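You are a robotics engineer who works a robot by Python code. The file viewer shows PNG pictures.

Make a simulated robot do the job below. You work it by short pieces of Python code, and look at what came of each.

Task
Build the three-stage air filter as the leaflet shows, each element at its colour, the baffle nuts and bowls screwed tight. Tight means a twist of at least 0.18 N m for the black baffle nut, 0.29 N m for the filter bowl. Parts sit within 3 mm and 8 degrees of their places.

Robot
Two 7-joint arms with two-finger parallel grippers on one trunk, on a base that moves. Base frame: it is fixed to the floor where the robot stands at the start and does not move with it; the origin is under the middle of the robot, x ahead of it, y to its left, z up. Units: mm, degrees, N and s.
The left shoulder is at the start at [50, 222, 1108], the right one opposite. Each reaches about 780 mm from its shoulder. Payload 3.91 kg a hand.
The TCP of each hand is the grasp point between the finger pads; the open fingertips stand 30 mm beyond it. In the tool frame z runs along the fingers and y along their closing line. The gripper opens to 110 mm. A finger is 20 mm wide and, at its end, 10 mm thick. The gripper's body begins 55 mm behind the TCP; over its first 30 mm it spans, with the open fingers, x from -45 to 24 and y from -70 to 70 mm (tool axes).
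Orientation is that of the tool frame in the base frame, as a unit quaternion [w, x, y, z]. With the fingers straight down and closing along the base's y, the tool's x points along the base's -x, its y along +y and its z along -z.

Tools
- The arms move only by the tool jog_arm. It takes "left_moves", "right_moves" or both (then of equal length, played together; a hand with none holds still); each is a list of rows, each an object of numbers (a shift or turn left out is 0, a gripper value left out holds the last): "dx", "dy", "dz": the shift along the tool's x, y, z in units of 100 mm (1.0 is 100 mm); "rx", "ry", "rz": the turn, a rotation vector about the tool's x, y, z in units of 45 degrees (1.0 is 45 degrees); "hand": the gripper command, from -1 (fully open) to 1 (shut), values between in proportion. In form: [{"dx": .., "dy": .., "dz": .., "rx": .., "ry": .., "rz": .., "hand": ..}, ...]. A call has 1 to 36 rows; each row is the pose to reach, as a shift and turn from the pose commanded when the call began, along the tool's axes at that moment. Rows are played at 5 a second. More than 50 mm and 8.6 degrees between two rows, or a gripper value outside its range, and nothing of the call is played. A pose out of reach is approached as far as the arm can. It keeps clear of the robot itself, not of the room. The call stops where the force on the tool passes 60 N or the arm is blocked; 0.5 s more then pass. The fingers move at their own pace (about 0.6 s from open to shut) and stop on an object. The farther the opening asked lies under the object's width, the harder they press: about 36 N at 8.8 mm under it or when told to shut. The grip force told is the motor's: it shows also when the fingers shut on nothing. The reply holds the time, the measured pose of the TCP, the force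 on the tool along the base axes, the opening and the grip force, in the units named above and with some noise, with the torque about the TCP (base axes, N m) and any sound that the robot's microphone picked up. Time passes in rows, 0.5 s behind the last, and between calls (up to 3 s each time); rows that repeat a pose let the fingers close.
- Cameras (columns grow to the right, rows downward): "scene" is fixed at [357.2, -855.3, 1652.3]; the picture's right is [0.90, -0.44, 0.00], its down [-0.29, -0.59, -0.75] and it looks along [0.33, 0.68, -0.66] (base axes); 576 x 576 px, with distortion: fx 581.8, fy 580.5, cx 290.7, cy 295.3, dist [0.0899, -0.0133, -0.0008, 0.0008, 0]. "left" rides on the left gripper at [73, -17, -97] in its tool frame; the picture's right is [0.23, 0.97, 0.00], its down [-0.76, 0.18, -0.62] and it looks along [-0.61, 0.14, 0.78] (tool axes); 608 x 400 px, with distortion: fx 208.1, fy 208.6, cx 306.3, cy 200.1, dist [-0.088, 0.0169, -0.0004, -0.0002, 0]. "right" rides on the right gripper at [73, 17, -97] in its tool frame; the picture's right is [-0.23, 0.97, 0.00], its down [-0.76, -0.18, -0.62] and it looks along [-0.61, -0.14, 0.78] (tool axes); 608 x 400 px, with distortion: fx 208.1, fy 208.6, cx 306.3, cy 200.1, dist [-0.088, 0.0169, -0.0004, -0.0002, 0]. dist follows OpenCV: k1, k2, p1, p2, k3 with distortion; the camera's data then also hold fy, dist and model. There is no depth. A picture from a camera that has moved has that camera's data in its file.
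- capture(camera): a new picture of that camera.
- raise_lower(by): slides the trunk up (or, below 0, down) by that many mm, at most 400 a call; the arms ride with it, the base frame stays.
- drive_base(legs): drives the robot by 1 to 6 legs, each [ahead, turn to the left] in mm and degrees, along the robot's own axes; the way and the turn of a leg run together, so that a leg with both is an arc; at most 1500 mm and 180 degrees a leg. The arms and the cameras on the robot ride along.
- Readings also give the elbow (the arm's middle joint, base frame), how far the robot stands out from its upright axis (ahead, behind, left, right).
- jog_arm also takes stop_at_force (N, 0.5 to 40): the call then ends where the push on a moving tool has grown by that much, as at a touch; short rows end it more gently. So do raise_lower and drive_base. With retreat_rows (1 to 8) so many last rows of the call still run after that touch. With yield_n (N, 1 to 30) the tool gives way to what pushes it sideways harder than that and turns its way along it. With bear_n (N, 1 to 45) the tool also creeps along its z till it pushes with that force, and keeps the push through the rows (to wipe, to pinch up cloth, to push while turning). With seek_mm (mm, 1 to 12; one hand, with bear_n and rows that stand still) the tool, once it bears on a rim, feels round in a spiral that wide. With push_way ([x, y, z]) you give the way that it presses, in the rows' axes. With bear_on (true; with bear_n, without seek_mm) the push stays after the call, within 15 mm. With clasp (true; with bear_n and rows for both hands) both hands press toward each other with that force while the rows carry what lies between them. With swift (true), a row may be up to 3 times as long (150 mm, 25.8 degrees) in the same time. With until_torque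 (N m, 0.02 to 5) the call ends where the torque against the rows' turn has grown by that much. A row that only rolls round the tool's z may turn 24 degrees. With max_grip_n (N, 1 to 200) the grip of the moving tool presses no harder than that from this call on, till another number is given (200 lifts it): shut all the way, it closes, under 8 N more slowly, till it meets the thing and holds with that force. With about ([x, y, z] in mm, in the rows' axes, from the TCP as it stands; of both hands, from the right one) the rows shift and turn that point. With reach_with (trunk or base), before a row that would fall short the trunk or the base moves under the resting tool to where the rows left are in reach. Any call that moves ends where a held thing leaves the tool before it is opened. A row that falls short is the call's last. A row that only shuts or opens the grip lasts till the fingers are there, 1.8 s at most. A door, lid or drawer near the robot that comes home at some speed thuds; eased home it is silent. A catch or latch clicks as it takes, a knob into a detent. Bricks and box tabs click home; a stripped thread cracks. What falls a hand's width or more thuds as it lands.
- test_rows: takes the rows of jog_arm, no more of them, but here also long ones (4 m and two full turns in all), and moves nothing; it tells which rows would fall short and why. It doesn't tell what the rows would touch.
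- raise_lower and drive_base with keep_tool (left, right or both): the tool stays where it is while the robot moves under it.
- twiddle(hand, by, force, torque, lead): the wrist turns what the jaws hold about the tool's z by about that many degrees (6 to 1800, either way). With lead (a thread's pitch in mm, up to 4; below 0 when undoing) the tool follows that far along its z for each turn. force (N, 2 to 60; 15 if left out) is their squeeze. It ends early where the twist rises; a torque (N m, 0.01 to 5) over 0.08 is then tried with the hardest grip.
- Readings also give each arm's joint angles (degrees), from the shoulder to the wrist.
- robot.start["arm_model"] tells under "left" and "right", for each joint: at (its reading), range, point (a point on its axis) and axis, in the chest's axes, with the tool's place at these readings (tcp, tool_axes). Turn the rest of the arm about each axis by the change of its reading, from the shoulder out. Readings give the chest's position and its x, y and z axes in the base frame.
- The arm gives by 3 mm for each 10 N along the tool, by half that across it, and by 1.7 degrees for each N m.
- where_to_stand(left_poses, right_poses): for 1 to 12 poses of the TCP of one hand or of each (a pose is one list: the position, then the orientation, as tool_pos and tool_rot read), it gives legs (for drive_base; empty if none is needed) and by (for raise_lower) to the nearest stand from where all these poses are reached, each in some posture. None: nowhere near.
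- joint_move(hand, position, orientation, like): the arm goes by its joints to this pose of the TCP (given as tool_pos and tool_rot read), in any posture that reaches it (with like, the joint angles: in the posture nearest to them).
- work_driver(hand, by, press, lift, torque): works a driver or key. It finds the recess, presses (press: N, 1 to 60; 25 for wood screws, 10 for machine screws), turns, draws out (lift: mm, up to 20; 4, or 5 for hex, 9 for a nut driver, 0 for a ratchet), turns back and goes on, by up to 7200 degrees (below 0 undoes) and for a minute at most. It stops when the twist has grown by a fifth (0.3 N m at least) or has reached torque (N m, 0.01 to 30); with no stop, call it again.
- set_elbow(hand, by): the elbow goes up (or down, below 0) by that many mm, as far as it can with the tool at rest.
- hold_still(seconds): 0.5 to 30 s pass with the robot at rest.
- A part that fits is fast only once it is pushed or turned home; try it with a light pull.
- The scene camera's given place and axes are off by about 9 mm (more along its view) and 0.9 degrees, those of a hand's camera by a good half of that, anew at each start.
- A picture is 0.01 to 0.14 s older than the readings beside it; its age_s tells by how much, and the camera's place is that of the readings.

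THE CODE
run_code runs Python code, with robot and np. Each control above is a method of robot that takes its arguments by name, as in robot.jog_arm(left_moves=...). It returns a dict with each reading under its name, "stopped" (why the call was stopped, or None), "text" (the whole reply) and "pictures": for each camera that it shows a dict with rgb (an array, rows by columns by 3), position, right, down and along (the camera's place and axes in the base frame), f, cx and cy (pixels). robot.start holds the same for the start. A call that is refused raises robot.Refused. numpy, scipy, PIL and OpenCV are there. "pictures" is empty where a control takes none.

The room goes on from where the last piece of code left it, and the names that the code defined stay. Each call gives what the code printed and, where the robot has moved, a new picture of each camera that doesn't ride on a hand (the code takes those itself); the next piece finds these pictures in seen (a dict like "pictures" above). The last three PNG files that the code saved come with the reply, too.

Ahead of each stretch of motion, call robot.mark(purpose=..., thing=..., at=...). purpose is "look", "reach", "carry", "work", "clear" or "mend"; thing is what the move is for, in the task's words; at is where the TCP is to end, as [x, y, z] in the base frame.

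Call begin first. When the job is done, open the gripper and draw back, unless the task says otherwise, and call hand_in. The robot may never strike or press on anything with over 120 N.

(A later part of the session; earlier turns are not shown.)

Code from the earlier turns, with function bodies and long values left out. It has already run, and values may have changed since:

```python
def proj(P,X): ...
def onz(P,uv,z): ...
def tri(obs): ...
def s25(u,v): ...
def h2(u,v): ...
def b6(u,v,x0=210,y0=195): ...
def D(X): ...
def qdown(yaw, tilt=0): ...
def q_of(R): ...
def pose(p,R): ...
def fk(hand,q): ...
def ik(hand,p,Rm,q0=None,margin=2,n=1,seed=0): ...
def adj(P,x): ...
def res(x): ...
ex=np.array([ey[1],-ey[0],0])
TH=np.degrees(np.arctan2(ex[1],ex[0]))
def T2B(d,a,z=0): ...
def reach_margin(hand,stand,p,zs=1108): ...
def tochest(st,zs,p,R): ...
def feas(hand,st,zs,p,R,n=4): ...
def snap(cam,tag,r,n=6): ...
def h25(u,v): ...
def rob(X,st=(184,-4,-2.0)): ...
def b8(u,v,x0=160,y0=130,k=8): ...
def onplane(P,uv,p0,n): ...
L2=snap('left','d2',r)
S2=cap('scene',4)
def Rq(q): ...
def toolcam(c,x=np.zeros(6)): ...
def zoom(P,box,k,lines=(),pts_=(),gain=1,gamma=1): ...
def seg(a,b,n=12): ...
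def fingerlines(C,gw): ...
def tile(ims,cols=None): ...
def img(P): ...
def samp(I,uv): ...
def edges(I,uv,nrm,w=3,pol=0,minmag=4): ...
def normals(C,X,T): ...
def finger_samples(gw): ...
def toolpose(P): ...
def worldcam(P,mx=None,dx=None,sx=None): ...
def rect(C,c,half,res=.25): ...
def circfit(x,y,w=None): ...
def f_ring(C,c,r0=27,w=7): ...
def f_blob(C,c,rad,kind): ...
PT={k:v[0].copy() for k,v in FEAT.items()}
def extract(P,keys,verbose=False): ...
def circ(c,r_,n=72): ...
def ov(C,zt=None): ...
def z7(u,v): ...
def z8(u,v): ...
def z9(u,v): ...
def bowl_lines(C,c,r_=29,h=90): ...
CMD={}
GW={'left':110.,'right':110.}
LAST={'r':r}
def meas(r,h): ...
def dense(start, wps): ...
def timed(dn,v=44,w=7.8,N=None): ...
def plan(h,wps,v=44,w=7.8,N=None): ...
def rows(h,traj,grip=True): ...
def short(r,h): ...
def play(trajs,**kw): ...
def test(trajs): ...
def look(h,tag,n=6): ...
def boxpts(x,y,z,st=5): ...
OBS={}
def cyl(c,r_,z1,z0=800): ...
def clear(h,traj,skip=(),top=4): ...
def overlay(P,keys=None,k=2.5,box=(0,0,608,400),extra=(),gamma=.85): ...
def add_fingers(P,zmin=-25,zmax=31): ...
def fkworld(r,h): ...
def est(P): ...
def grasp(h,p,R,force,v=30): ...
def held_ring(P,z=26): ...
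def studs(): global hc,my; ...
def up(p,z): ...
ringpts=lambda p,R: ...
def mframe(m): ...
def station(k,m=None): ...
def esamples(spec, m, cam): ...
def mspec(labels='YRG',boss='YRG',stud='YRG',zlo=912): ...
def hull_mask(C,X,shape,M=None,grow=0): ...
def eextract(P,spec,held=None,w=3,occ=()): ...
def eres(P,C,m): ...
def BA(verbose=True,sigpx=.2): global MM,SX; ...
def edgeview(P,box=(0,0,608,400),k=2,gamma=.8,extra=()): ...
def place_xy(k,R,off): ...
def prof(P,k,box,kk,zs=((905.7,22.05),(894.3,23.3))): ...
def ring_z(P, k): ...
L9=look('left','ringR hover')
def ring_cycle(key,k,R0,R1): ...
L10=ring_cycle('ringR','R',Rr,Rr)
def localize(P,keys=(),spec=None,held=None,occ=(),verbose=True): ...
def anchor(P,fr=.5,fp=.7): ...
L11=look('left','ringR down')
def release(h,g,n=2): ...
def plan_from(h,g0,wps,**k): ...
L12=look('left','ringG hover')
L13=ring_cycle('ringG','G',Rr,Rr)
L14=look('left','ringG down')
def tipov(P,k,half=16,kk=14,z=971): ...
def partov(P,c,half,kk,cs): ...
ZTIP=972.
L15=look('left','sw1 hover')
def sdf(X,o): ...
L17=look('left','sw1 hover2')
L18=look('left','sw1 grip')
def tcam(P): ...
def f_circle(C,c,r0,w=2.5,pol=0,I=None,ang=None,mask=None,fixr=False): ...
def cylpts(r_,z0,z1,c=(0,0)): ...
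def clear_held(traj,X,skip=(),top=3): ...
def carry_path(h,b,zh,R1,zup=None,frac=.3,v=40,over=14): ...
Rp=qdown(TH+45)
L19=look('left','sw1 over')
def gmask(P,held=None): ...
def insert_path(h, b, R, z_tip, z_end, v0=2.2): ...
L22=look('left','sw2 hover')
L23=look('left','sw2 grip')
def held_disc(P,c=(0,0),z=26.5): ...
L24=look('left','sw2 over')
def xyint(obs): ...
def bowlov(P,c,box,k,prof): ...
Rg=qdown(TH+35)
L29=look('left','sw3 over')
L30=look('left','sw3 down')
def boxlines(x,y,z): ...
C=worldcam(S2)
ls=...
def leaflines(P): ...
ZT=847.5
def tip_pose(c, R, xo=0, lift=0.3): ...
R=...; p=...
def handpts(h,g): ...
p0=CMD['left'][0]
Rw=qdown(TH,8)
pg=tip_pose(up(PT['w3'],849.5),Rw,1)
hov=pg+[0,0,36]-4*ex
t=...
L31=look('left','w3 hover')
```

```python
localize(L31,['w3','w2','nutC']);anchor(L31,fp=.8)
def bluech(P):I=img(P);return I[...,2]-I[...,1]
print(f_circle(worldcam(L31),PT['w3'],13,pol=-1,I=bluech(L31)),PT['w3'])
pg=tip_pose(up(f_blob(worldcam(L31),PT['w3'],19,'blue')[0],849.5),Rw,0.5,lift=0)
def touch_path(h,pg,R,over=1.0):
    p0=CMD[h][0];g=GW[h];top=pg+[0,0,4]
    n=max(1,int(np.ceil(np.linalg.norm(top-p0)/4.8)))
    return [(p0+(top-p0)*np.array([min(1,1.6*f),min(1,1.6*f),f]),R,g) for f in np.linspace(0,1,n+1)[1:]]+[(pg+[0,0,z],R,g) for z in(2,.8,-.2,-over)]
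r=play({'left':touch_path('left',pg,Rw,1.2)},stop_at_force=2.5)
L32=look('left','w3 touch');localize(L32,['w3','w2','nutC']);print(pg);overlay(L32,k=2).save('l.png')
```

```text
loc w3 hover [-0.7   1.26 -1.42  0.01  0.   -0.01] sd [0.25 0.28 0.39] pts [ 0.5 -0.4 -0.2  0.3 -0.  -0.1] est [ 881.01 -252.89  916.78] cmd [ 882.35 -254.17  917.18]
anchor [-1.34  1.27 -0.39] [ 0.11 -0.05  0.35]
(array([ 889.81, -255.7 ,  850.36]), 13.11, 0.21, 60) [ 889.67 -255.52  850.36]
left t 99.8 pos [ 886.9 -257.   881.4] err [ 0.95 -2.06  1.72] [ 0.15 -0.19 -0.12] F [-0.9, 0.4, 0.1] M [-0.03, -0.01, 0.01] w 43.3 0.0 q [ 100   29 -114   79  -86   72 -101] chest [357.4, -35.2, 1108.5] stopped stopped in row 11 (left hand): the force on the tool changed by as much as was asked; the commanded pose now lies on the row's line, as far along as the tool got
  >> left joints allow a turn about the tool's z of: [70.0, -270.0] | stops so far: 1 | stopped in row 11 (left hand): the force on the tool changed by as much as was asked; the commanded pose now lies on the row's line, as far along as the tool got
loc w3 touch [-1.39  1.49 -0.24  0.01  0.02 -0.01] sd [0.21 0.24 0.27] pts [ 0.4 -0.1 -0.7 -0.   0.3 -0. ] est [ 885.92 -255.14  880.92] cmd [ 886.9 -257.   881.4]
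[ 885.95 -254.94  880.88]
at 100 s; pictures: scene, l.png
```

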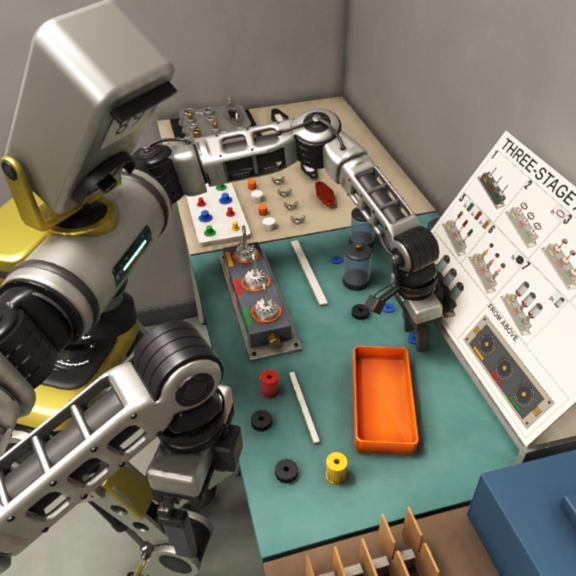

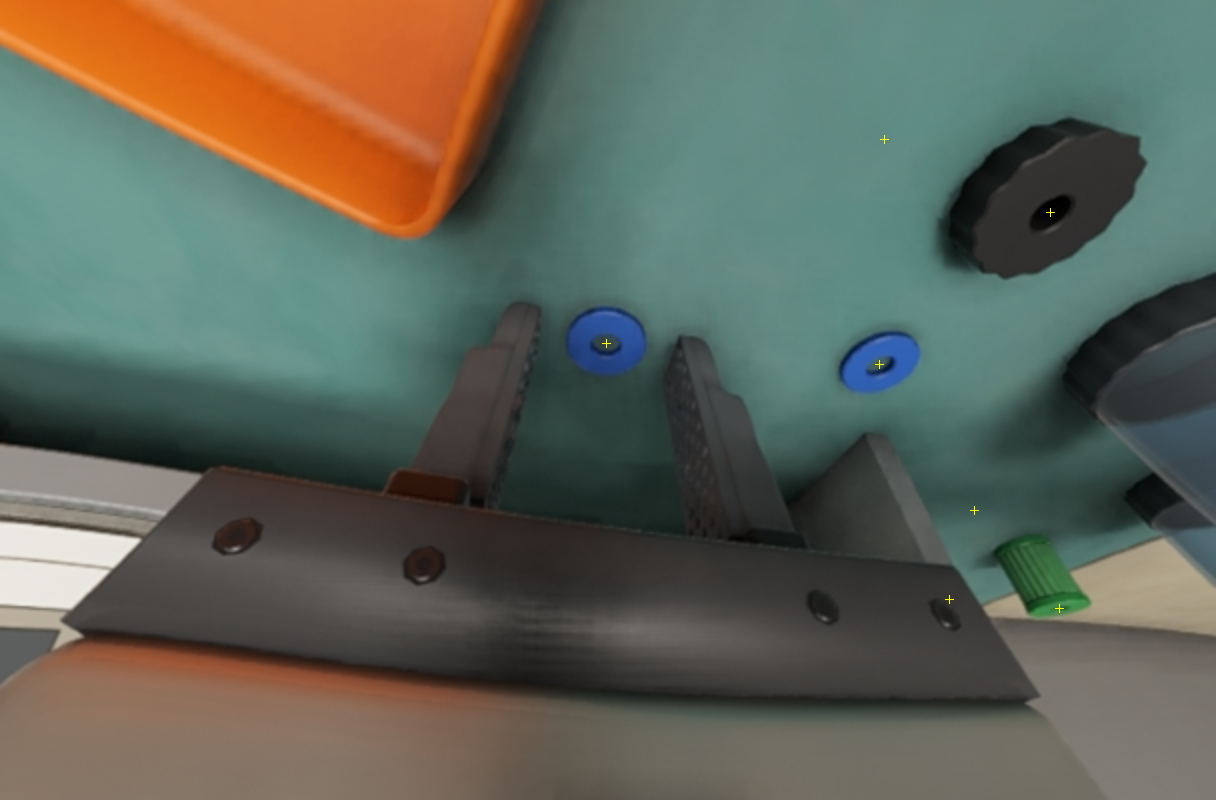

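```python
CMD['left']=(est(L32)[0],Rw)
r=play({'left':[(CMD['left'][0],Rw,0.)]},max_grip_n=12)
L33=look('left','w3 grip');localize(L33,['w2','nutC'])
def held_washer(P,dz,c=None):
    C=worldcam(P);p,R=est(P);c=p+R.apply([0,0,30]) if c is None else p+R.apply(c)
    a=f_circle(C,up(c,p[2]-dz),13,pol=-1,I=bluech(P),w=3);ct=R.inv().apply(a[0]-p);print('washer',a,'tool',ct);return ct,a
DZ=est(L33)[0][2]-850.4;ct,a=held_washer(L33,DZ)
zoom(L33,(255,130,355,215),12,[proj(worldcam(L33),circ(up(a[0],z),13)) for z in(847.5,851.5)],gamma=.8).save('a.png')
```

```text
left t 101.5 pos [ 886.8 -257.   881.5] err [ 0.88 -1.86  0.58] [-0.18 -0.05 -0.26] F [0.4, 0.5, -0.3] M [0.0, -0.04, 0.0] w 25.3 10.7 q [ 100   29 -114   79  -86   72 -101] chest [357.5, -35.2, 1108.5] stopped None
  >> left joints allow a turn about the tool's z of: [70.0, -270.0] | stops so far: 1
loc w3 grip [-0.62  1.25 -0.25  0.    0.01  0.  ] sd [0.27 0.44 0.46] pts [ 0.1 -0.5  0.1  0.2] est [ 885.6  -255.53  881.41] cmd [ 885.92 -255.14  880.92]
washer (array([ 889.98, -256.17,  850.4 ]), 13.19, 0.34, 56) tool [-0.04  0.34 31.32]
at 102 s; pictures: scene, a.png
```

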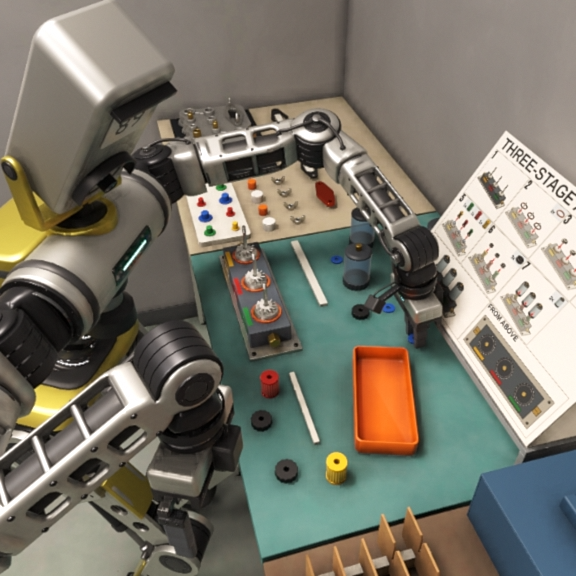

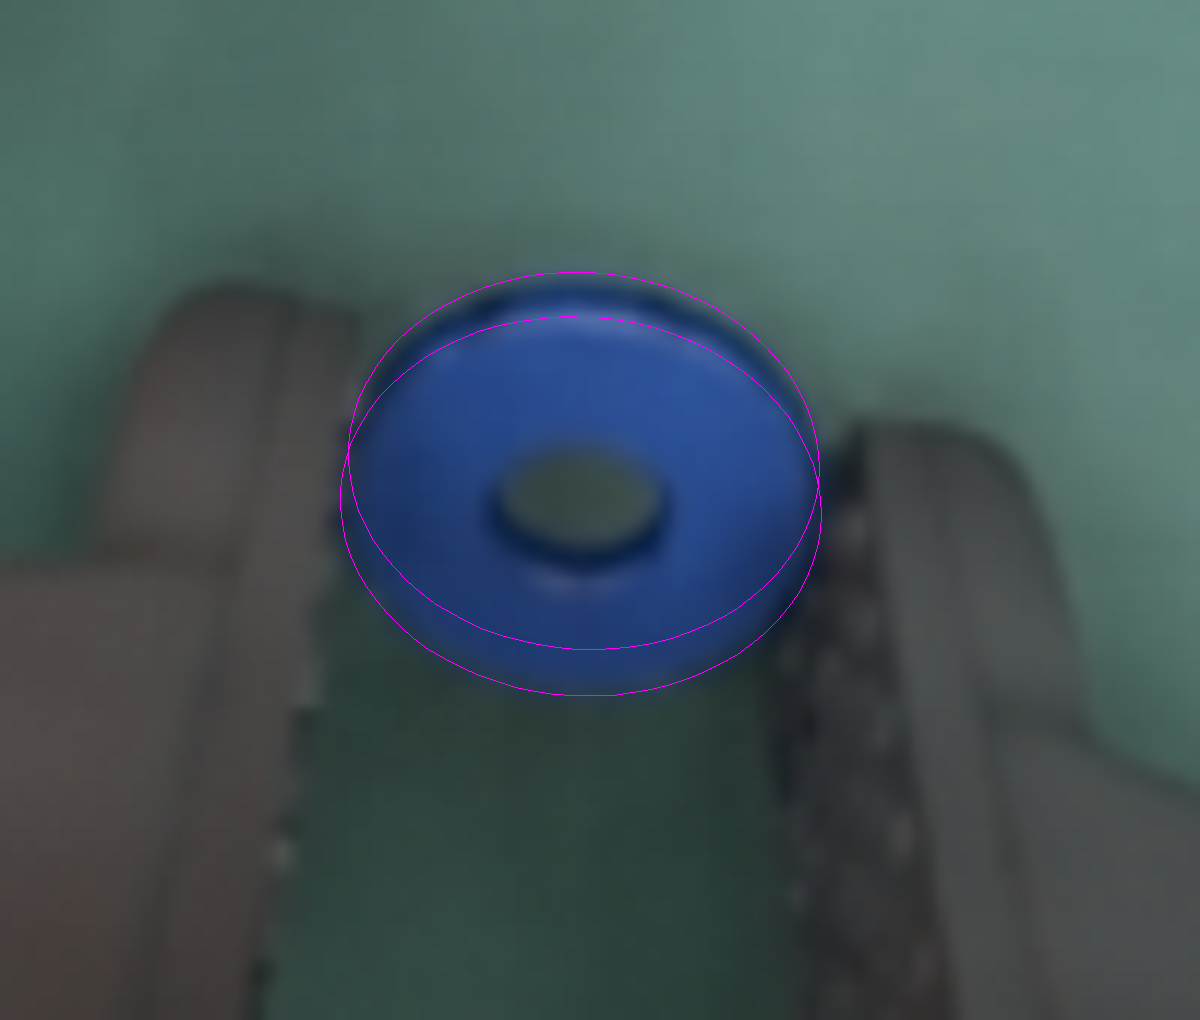

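```python
def sil(P,c):
    C=worldcam(P);a=f_circle(C,c,13,pol=-1,I=bluech(P),w=3);h=f_circle(C,a[0],4,pol=1,I=bluech(P),w=2.5);return C,a,h
for k,Vs in(('w3',[L13,L14,L15,L17,L18,L19,L29,L31,L32]),('w2',[L10,L11,L12,L13,L24,L31,L32])):
    ob=[];oh=[]
    for P in Vs:
        C,a,h=sil(P,up(PT[k],849.7));ob.append((C,proj(C,a[0])));oh.append((C,proj(C,h[0])));d=a[0]-C['position']
        print(P['tag'],a,h,'ang %.0f az %.0f'%(np.degrees(np.arctan2(np.hypot(*d[:2]),-d[2])),np.degrees(np.arctan2(d[1],d[0]))))
    print(k,tri(ob),tri(oh))
```

```text
ringG over (array([ 890.6 , -255.76,  849.7 ]), 13.75, 0.77, 60) (array([ 891.39, -256.25,  849.7 ]), 4.21, 0.12, 46) ang 59 az -18
ringG down (array([ 890.51, -255.24,  849.7 ]), 14.21, 0.8, 49) (array([ 891.62, -256.41,  849.7 ]), 4.39, 0.18, 60) ang 61 az -18
sw1 hover (array([ 890.27, -255.65,  849.7 ]), 13.42, 0.45, 60) (array([ 890.47, -255.73,  849.7 ]), 3.93, 0.16, 54) ang 48 az -14
sw1 hover2 (array([ 889.97, -255.44,  849.7 ]), 13.16, 0.21, 60) (array([ 890.02, -255.43,  849.7 ]), 4.28, 0.12, 60) ang 30 az 5
sw1 grip (array([ 890.19, -255.38,  849.7 ]), 13.28, 0.28, 60) (array([ 890.39, -255.35,  849.7 ]), 4.32, 0.1, 44) ang 36 az 6
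sw1 over (array([ 890.38, -256.06,  849.7 ]), 13.48, 0.49, 60) (array([ 890.72, -256.51,  849.7 ]), 4.18, 0.22, 58) ang 53 az -34
sw3 over (array([ 890.5 , -255.79,  849.7 ]), 13.3, 0.52, 60) (array([ 890.67, -255.96,  849.7 ]), 4.13, 0.23, 60) ang 51 az -20
w3 hover (array([ 890.23, -255.72,  849.7 ]), 13.17, 0.21, 60) (array([ 890.12, -255.7 ,  849.7 ]), 4.22, 0.17, 60) ang 32 az -2
w3 touch (array([ 890.41, -255.74,  849.7 ]), 13.33, 0.35, 60) (array([ 890.54, -255.81,  849.7 ]), 4.24, 0.19, 49) ang 39 az -1
w3 (array([ 889.89, -255.52,  850.14]), [0.0, 0.5, 0.1, 0.2, 0.1, 0.2, 0.1, 0.2, 0.2]) (array([ 889.36, -255.57,  850.95]), [0.0, 0.1, 0.2, 0.1, 0.2, 0.0, 0.1, 0.1, 0.3])
ringR over (array([ 893.46, -161.76,  849.7 ]), 13.57, 0.51, 60) (array([ 893.84, -161.94,  849.7 ]), 4.14, 0.07, 38) ang 57 az -18
ringR down (array([ 893.81, -161.95,  849.7 ]), 13.57, 0.63, 54) (array([ 894.28, -162.11,  849.7 ]), 4.23, 0.1, 48) ang 59 az -18
ringG hover (array([ 893.18, -161.57,  849.7 ]), 13.25, 0.32, 60) (array([ 893.12, -161.52,  849.7 ]), 3.98, 0.16, 60) ang 43 az -16
ringG over (array([ 893.58, -161.5 ,  849.7 ]), 13.5, 0.71, 60) (array([ 893.97, -161.47,  849.7 ]), 4.14, 0.12, 51) ang 58 az 0
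sw2 over (array([ 893.37, -161.9 ,  849.7 ]), 13.32, 0.5, 60) (array([ 893.49, -162.11,  849.7 ]), 4.09, 0.19, 59) ang 51 az -35
w3 hover (array([ 892.87, -160.99,  849.7 ]), 13.21, 0.24, 60) (array([ 892.78, -160.93,  849.7 ]), 4.07, 0.14, 60) ang 42 az 45
w3 touch (array([ 893.35, -160.51,  849.7 ]), 13.24, 0.23, 51) (array([ 893.47, -160.57,  849.7 ]), 4.32, 0.05, 38) ang 50 az 47
w2 (array([ 892.48, -161.42,  850.48]), [0.1, 0.1, 0.1, 0.1, 0.1, 0.1, 0.2]) (array([ 892.42, -161.45,  850.67]), [0.0, 0.2, 0.2, 0.0, 0.1, 0.2, 0.2])
at 102 s; pictures: none, as the robot has not moved
```

```python
ct=np.array([.25,.25,30.9]);DZ=30.6
def over_xy(k,R,ct): return (station(k)-R.apply(ct))*[1,1,0]
def level_pts(R,ct,r_,h0,h1):
    X=np.vstack([circ([0,0,z],rr,24) for z in(h0,h1) for rr in(r_,r_/2,.1)]);return ct+R.inv().apply(X)
Rg8=qdown(TH+35,8);HELD=level_pts(Rw,ct,13,-1.7,1.7);p0=CMD['left'][0];b=over_xy('G',Rg8,ct)
t=plan('left',[(p0+[0,0,45]-8*ex,None,None,22),(up(.65*p0+.35*b,1020),None,None,45),(up(b,1025),Rg8,None,30),(up(b,1011),None,None)],v=36)
clear('left',[(p,R,26) for p,R,g in t[1:]]);clear_held(t[1:],HELD);test({'left':t+[(up(b,z),Rg8,0) for z in(990,965,949)]})
robot.mark(purpose='carry',thing='first blue washer onto the green stud',at=[float(v) for v in up(b,949)])
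r=play({'left':t})
L34=look('left','w3 over');localize(L34,['w2','h1','h2'],mspec(boss='',zlo=925),HELD);edgeview(L34).save('l.png');held_washer(L34,DZ);print(b)
tile([zoom(P,(265,135,345,210),9,gamma=.8) for P in(L33,L34)]).save('a.png')
```

```text
clear: studG/fingers 11, leaf/fingers 18, leaf/body 31, tray/fingers 33
held clear: studG 7, leaf 15, tray 44
test: 16 rows; every row is in reach
left t 104.6 pos [ 650.8 -110.2 1010.3] err [ 1.6   0.71 -0.7 ] [ 0.26  0.08 -0.33] F [-0.3, 0.6, 0.0] M [-0.02, 0.02, 0.0] w 25.2 10.5 q [ 129   38 -106  136  -65   83  -24] chest [357.5, -35.3, 1108.3] stopped None
  >> left joints allow a turn about the tool's z of: [150.0, -230.0] | stops so far: 1
loc w3 over [-0.44 -0.54 -0.62  0.03 -0.02  0.08] sd [0.2  0.22 0.31] pts [-0.  -0.3  0.2  0.7  0.3 -0.1] est [ 650.6  -110.86 1010.26] cmd [ 649.2  -110.91 1011.  ]
   edges [(24, 0.05), (24, 0.08), (33, 0.17)]
washer (array([ 654.32, -108.74,  979.66]), 12.64, 0.1, 37) tool [ 0.   0.3 30.9]
[ 649.2  -110.91    0.  ]
at 105 s; pictures: scene, l.png, a.png
```

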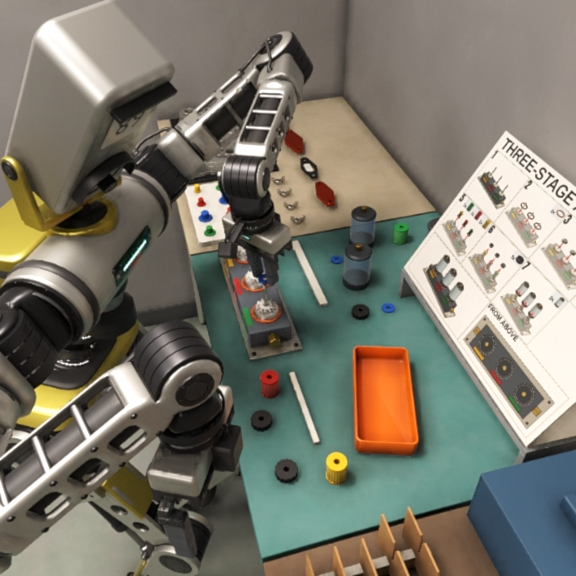

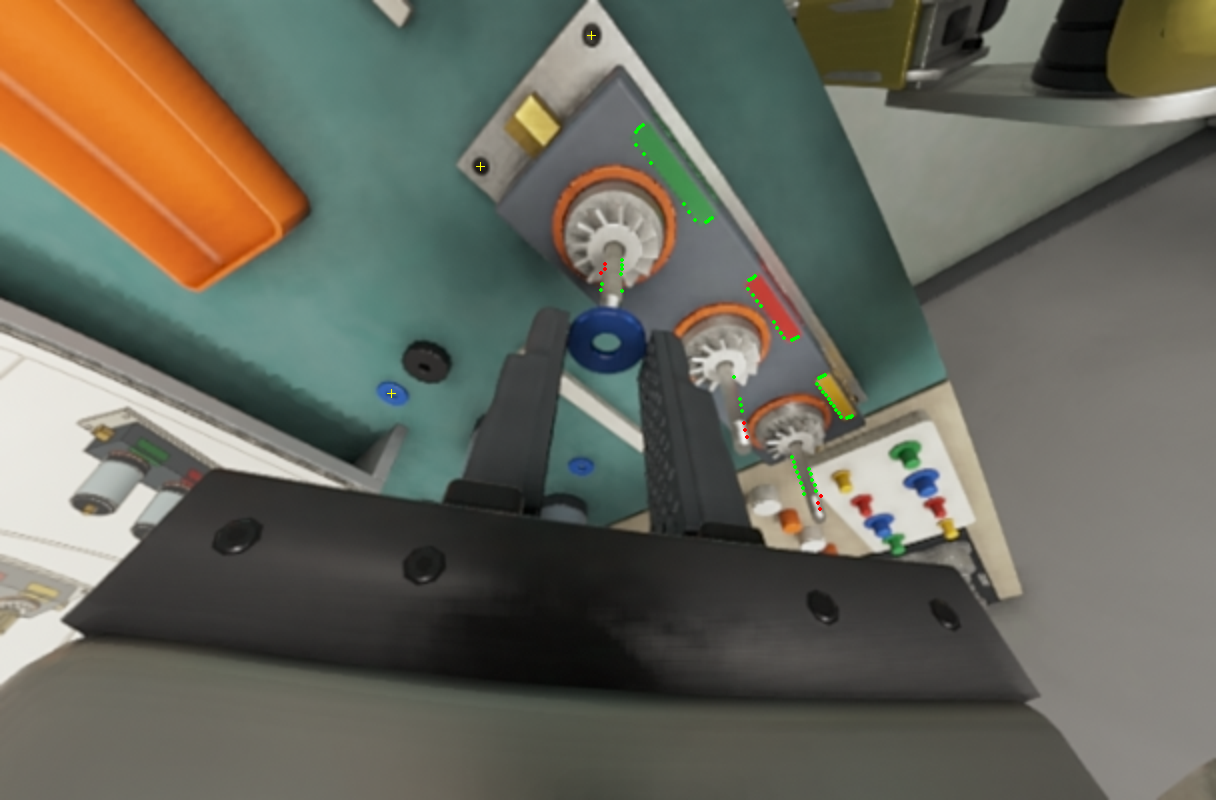

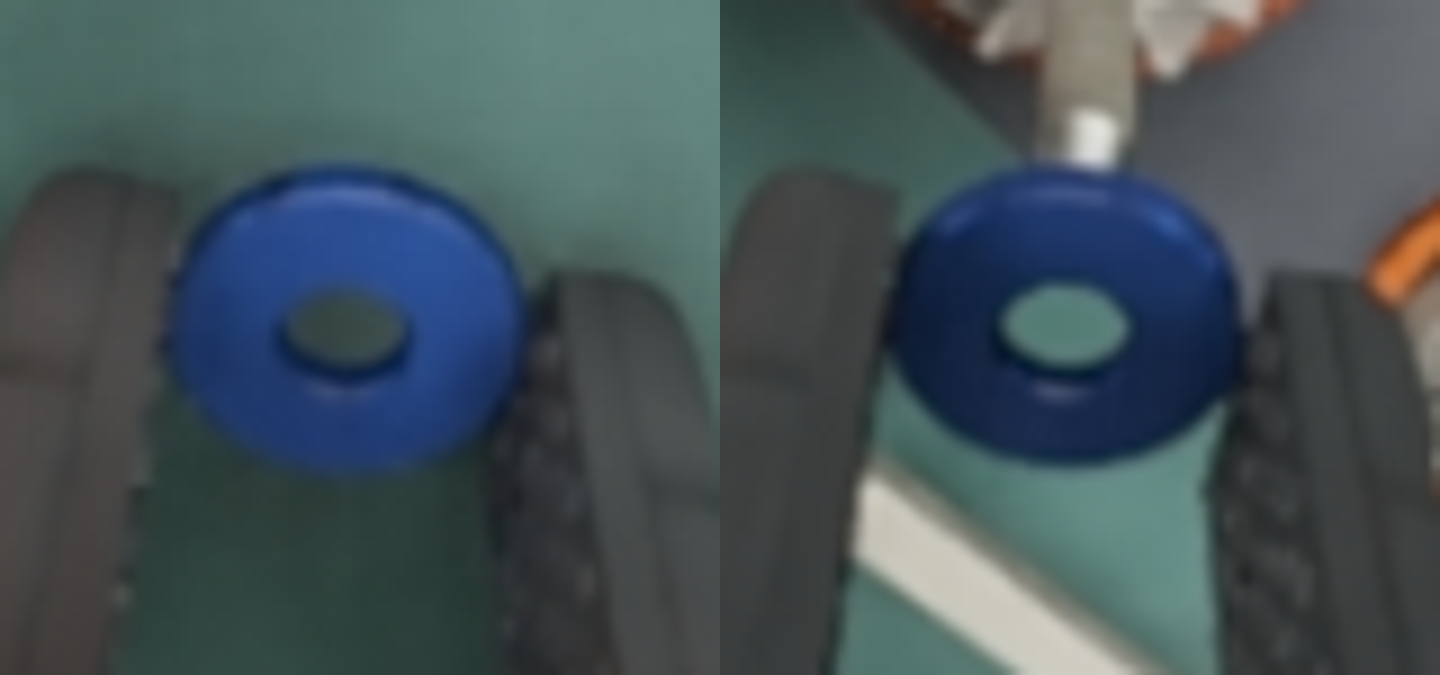

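```python
anchor(L34,fp=.85);ct=np.array([.15,.25,30.9]);b=over_xy('G',Rg8,ct)
t=insert_path('left',b,Rg8,ZTIP+32.3,949)
r=play({'left':t},stop_at_force=6)
L35=look('left','w3 down');localize(L35,['h1','h2'],mspec(boss='',zlo=925),HELD);edgeview(L35,(100,0,460,270),4).save('a.png');print(b)
```

```text
anchor [ 1.4   0.05 -0.74] [ 0.13  0.12 -0.12]
left t 108.3 pos [ 648.6 -109.7  950.2] err [-0.51  1.25  1.2 ] [ 0.12  0.17 -0.36] F [0.0, -0.2, -0.5] M [-0.02, 0.0, -0.02] w 25.2 10.5 q [ 123   36 -113  140  -77   76  -19] chest [358.2, -35.1, 1107.4] stopped None
  >> left joints allow a turn about the tool's z of: [150.0, -210.0] | stops so far: 1
loc w3 down [-0.39 -0.11 -0.57  0.01 -0.01  0.05] sd [0.15 0.12 0.24] pts [ 0.4  0.5 -0.1 -0.1] est [ 648.9  -110.25  950.12] cmd [ 649.11 -110.95  949.  ]
   edges [(28, 0.07), (24, 0.09), (11, 0.25)]
[ 649.11 -110.95    0.  ]
at 108 s; pictures: scene, a.png
```

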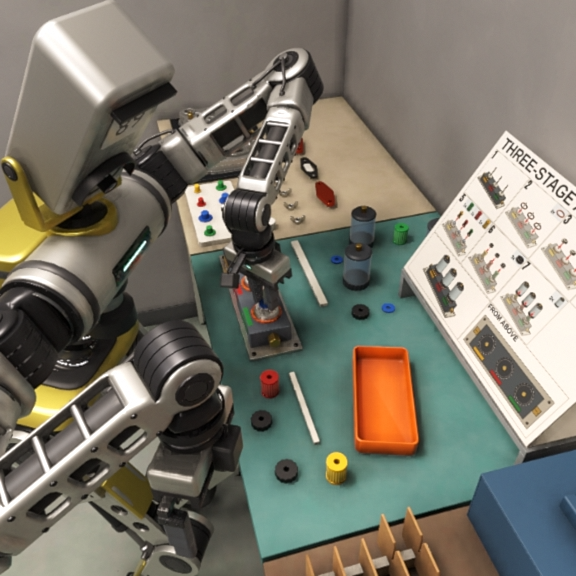

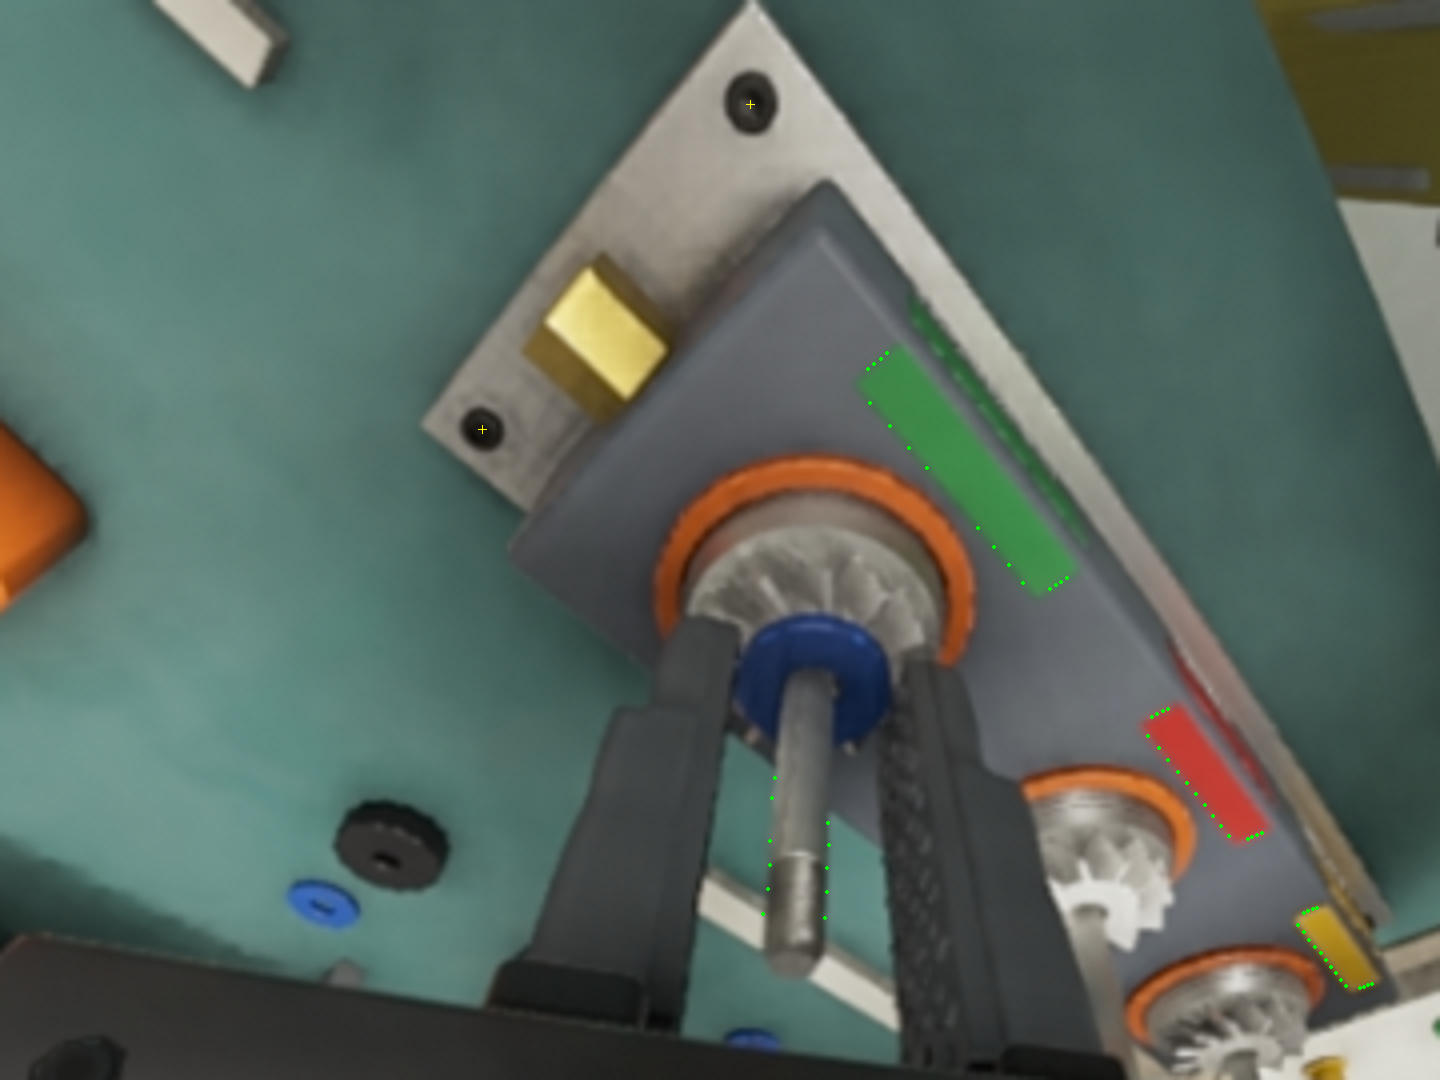

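```python
CMD['left']=(est(L35)[0],Rg8);p0=CMD['left'][0]
t=release('left',36,1)+plan_from('left',36,[(up(p0,1022),None,None,14),(up(p0+45*ex,1042),qdown(TH+42),42)],v=38)
clear('left',t[3:])
robot.mark(purpose='reach',thing='second blue washer',at=[877,21,880])
r=play({'left':t})
r=robot.drive_base(legs=[[0,27.8]]);LAST['r']=r;print(r['text'])
L36=look('left','M2');localize(L36,['w1','w2','nutC'],mspec(boss='',zlo=925));edgeview(L36).save('l.png')
CMD['left']=est(L36);CMD['right']=meas(r,'right')
```

```text
clear: studG/fingers 21, studR/fingers 60, discG/fingers 74, bossG/fingers 83
left t 110.6 pos [ 695.7 -119.6 1042.3] err [ 2.55 -1.18  0.3 ] [-0.11 -0.03  0.03] F [-0.5, 0.2, -0.2] M [0.0, 0.02, 0.01] w 42.3 0.2 q [ 129   48 -105  127  -61   87  -33] chest [358.1, -35.1, 1107.9] stopped None
  >> left joints allow a turn about the tool's z of: [140.0, -230.0] | stops so far: 1
t: 112.5
left_tool_pos: [695.0, 45.2, 1042.8]
left_tool_rot: [0.0, -0.493, 0.87, 0.0]
left_force: [0.1, -0.5, -0.2]
left_moment: [0.0, -0.02, 0.0]
left_grip_width: 42.3
left_grip_force: 0.0
left_joint angles: [129.2, 47.9, -105.1, 127.3, -60.7, 86.6, -32.7]
left_elbow: [667.0, 336.3, 1236.3]
right_tool_pos: [619.7, -422.2, 1080.0]
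right_tool_rot: [-0.002, 0.094, 0.996, 0.001]
right_force: [0.1, -0.5, -0.1]
right_moment: [0.0, 0.0, -0.04]
right_grip_width: 109.8
right_grip_force: 0.1
right_joint angles: [110.1, 71.9, -79.8, 115.1, -70.4, 113.5, -134.3]
right_elbow: [394.4, -556.7, 1148.2]
trunk travel left (down, up): [-350.0, 132.0]
robot x, y, heading: [359.6, -33.5, -13.2]
stands out: [391.0, 293.0, 495.0, 564.0]
chest position: [358.1, -35.3, 1107.9]
chest axes: [[0.9742, -0.2258, 0.0001], [0.2258, 0.9742, 0.0002], [-0.0001, -0.0001, 1.0]]
stops so far: 1
miss M2 w2
miss M2 nutC
miss M2 w2
miss M2 nutC
miss M2 w2
miss M2 nutC
loc M2 [-0.35 -0.77 -0.07 -0.03 -0.03 -0.03] sd [0.23 0.36 0.49] pts [-0.3 -0.3] est [ 695.28   45.31 1042.8 ] cmd [ 693.15 -118.42 1042.  ]
   edges [(20, 0.07), (12, 0.1), (21, 0.26)]
at 112 s; pictures: scene, l.png
```

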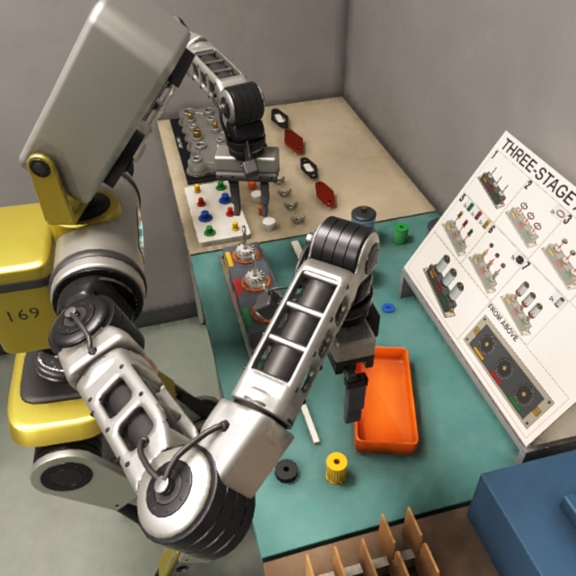

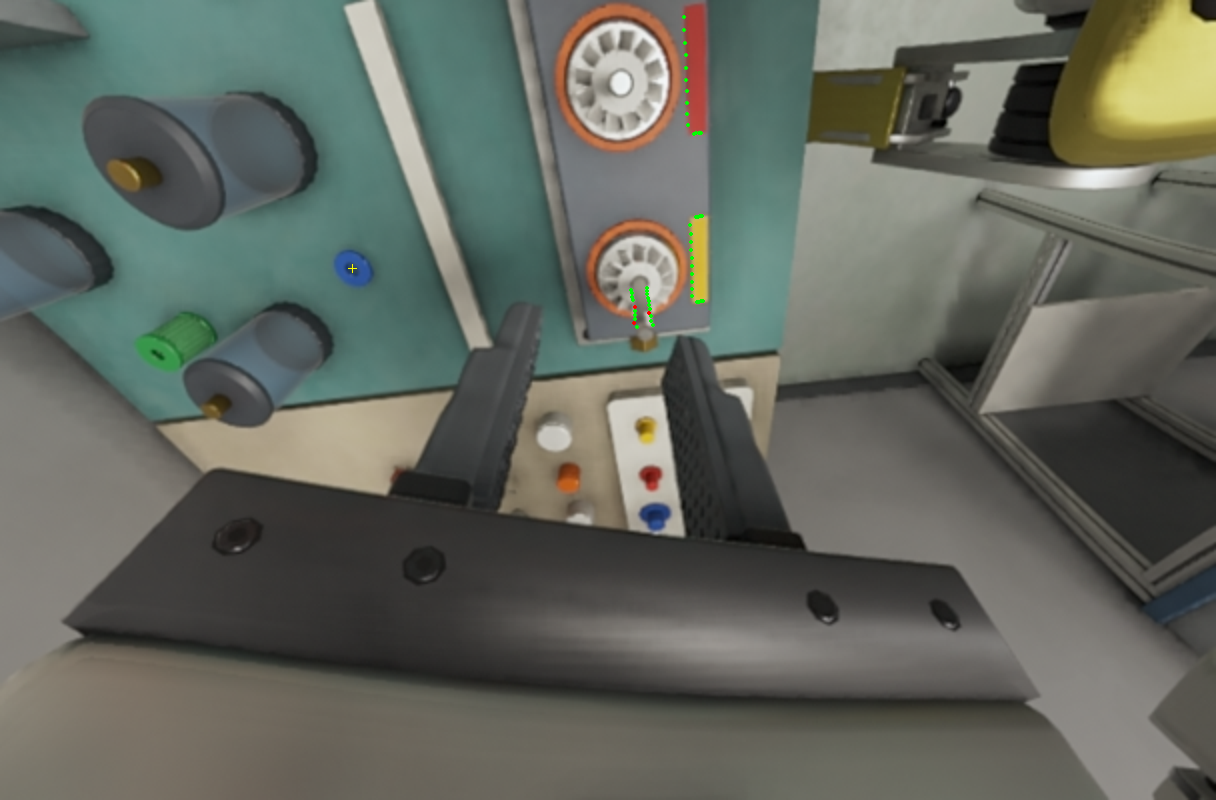

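```python
Rw1=qdown(TH+66);pg=tip_pose(up(PT['w1'],849.5),Rw1,0,lift=0);clear('left',[(pg,Rw1,42)],top=5)
t=plan('left',[(up(pg-25*ex,1000),Rw1,42,60),(pg+[0,0,32],None,None)],v=38)
clear('left',t,top=6)
r=play({'left':t})
L37=look('left','w1 hover');localize(L37,['w1','h4'],mspec(boss='',zlo=925));edgeview(L37).save('l.png')
```

```text
clear: bowl1d/cam 13, bowl2/body 15, bowl1/body 15, bowl2d/body 20, bowl1/cam 26
clear: bowl1/fingers 29, bowl2/fingers 32, studY/fingers 34, bowl1/body 38, bowl2/body 38, bowl2d/body 39
left t 114.8 pos [878.9  22.7 909.8] err [ 1.56  2.09 -2.  ] [-0.06  0.36 -0.  ] F [0.8, 0.6, 1.0] M [0.0, -0.01, 0.0] w 42.3 0.0 q [ 106   34 -114   88  -76   76  -62] chest [358.2, -35.1, 1107.3] stopped None
  >> left joints allow a turn about the tool's z of: [110.0, -240.0] | stops so far: 1
loc w1 hover [-0.16 -0.72  0.83  0.    0.02  0.03] sd [0.25 0.32 0.45] pts [-0.2  0.   0.2 -0. ] est [878.6   21.03 911.22] cmd [877.34  20.61 911.8 ]
   edges []
at 115 s; pictures: scene, l.png
```

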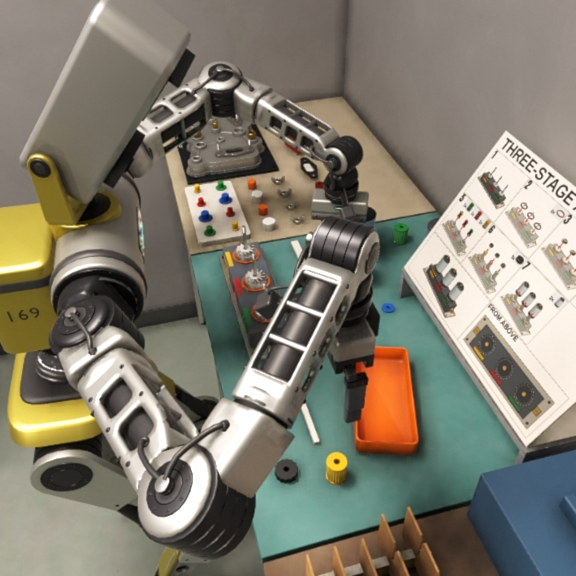

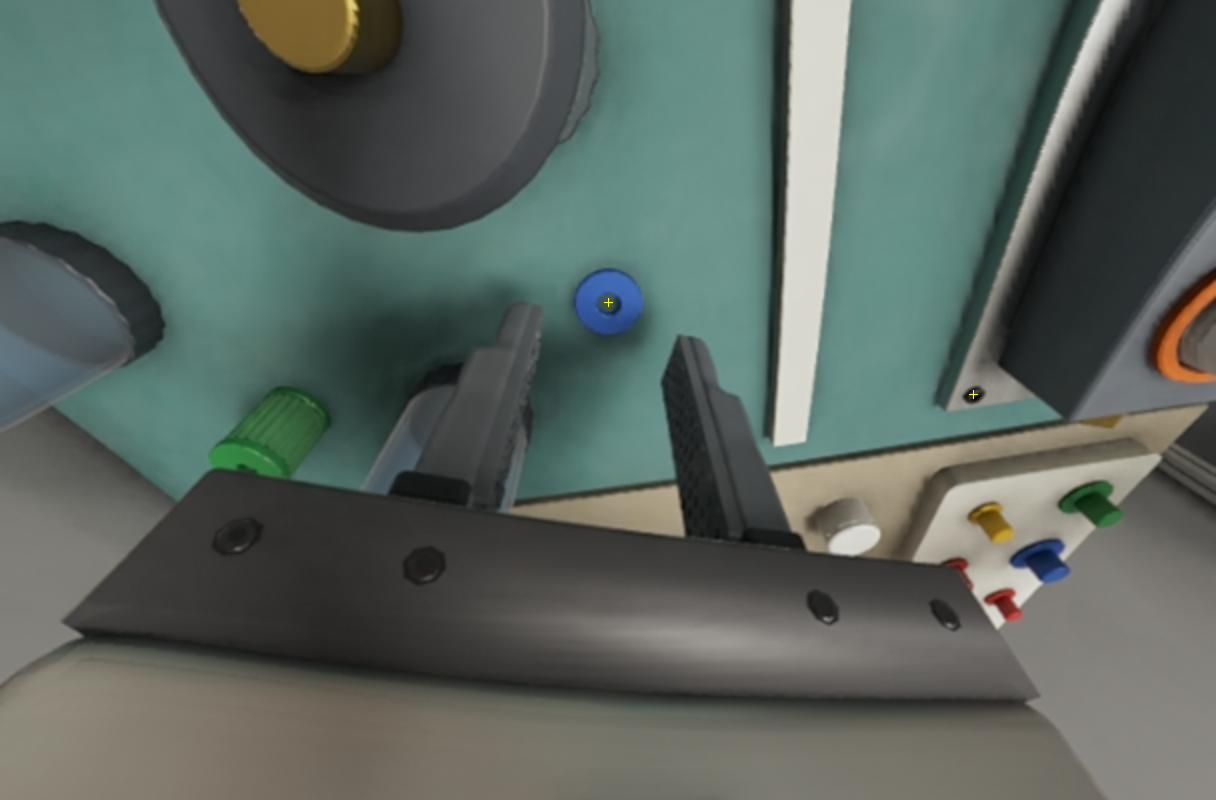

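```python
anchor(L37,fp=.8)
pg=tip_pose(up(f_blob(worldcam(L37),PT['w1'],19,'blue')[0],849.5),Rw1,0,lift=0)
r=play({'left':touch_path('left',pg,Rw1,1.0)},stop_at_force=2.5)
r=play({'left':[(CMD['left'][0],CMD['left'][1],0.)]},max_grip_n=12)
L38=look('left','w1 grip');localize(L38,['h4']);print(pg)
DZ=880.1-850.3;ct,a=held_washer(L38,DZ);edgeview(L38).save('l.png')
```

```text
anchor [ 1.26  0.42 -0.58] [-0.15  0.3   0.05]
left t 117.0 pos [875.4  21.3 879.6] err [-1.89  0.67  0.8 ] [ 0.16 -0.3   0.15] F [0.6, 1.0, 2.2] M [0.01, 0.06, 0.03] w 42.0 0.3 q [ 103   34 -116   89  -79   72  -60] chest [358.1, -35.1, 1107.3] stopped None
  >> left joints allow a turn about the tool's z of: [110.0, -240.0] | stops so far: 1
left t 118.7 pos [875.5  21.7 879.6] err [-1.79  1.07  0.8 ] [0.1  0.05 0.15] F [-0.6, -0.1, 2.6] M [0.04, -0.04, -0.01] w 23.7 11.2 q [ 102   34 -116   89  -79   72  -60] chest [358.0, -35.1, 1107.3] stopped None
  >> left joints allow a turn about the tool's z of: [110.0, -240.0] | stops so far: 1
loc w1 grip [-0.29 -0.32 -0.16 -0.   -0.    0.01] sd [0.62 0.83 0.61] pts [ 0.  -0.1] est [876.06  21.8  879.75] cmd [877.29  20.63 878.8 ]
[877.29  20.63 879.8 ]
washer (array([875.73,  22.16, 849.95]), 13.18, 0.14, 41) tool [-0.09  0.51 29.8 ]
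at 119 s; pictures: scene, l.png
```

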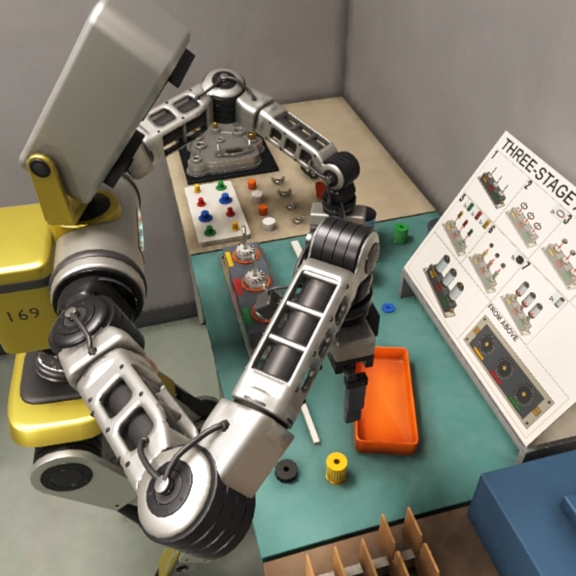

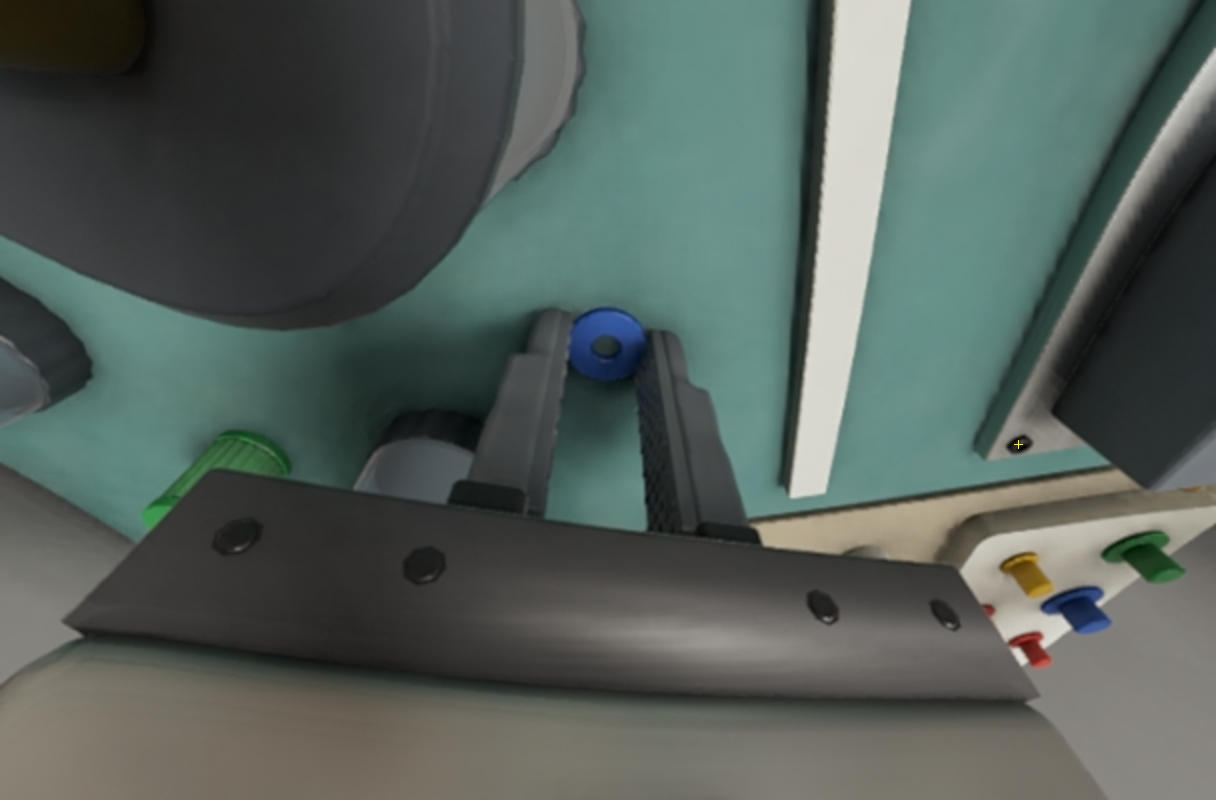

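```python
DZ=29.5;ct=np.array([0.05,.35,29.5]);HELD=level_pts(Rw1,ct,13,-1.7,1.7)
CMD['left']=(CMD['left'][0]+.5*(est(L38)[0]-CMD['left'][0])*[1,1,0],Rw1)
b=over_xy('Y',Rp,ct);t=carry_path('left',b,1009.5,Rp,zup=960,frac=.35,v=38)
clear('left',[(p,R,26) for p,R,g in t[1:]]);clear_held(t[1:],HELD)
robot.mark(purpose='carry',thing='second blue washer onto the yellow stud',at=[float(v) for v in up(b,948)])
r=play({'left':t})
L39=look('left','w1 over');localize(L39,['w2','nutC'],mspec(boss='',zlo=925),HELD);edgeview(L39).save('l.png');held_washer(L39,DZ);print(b)
tile([zoom(P,(265,135,345,210),9,gamma=.8) for P in(L38,L39)]).save('a.png')
```

```text
clear: studY/fingers 10, bowl1/fingers 32, bowl2/fingers 34, bowl1/body 44
held clear: studY 6, bowl1 42, bowl2 45
left t 121.4 pos [ 686.2   68.6 1009. ] err [ 0.64  0.82 -0.5 ] [-0.11 -0.03 -0.21] F [0.2, -0.2, -0.2] M [0.03, -0.01, -0.01] w 23.6 11.1 q [ 124   54 -105  134  -67   86  -56] chest [358.2, -35.1, 1107.3] stopped None
  >> left joints allow a turn about the tool's z of: [120.0, -240.0] | stops so far: 1
loc w1 over [-1.52  0.03  0.7   0.02 -0.01 -0.03] sd [0.17 0.19 0.44] pts [-0.   0.1 -0.  -0. ] est [ 685.17   67.95 1009.85] cmd [ 685.56   67.78 1009.5 ]
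   edges [(15, 0.08), (12, 0.14), (27, 0.25)]
washer (array([684.88,  67.41, 980.35]), 13.29, 0.07, 32) tool [ 0.54 -0.19 29.5 ]
[685.56  67.78   0.  ]
at 121 s; pictures: scene, l.png, a.png
```

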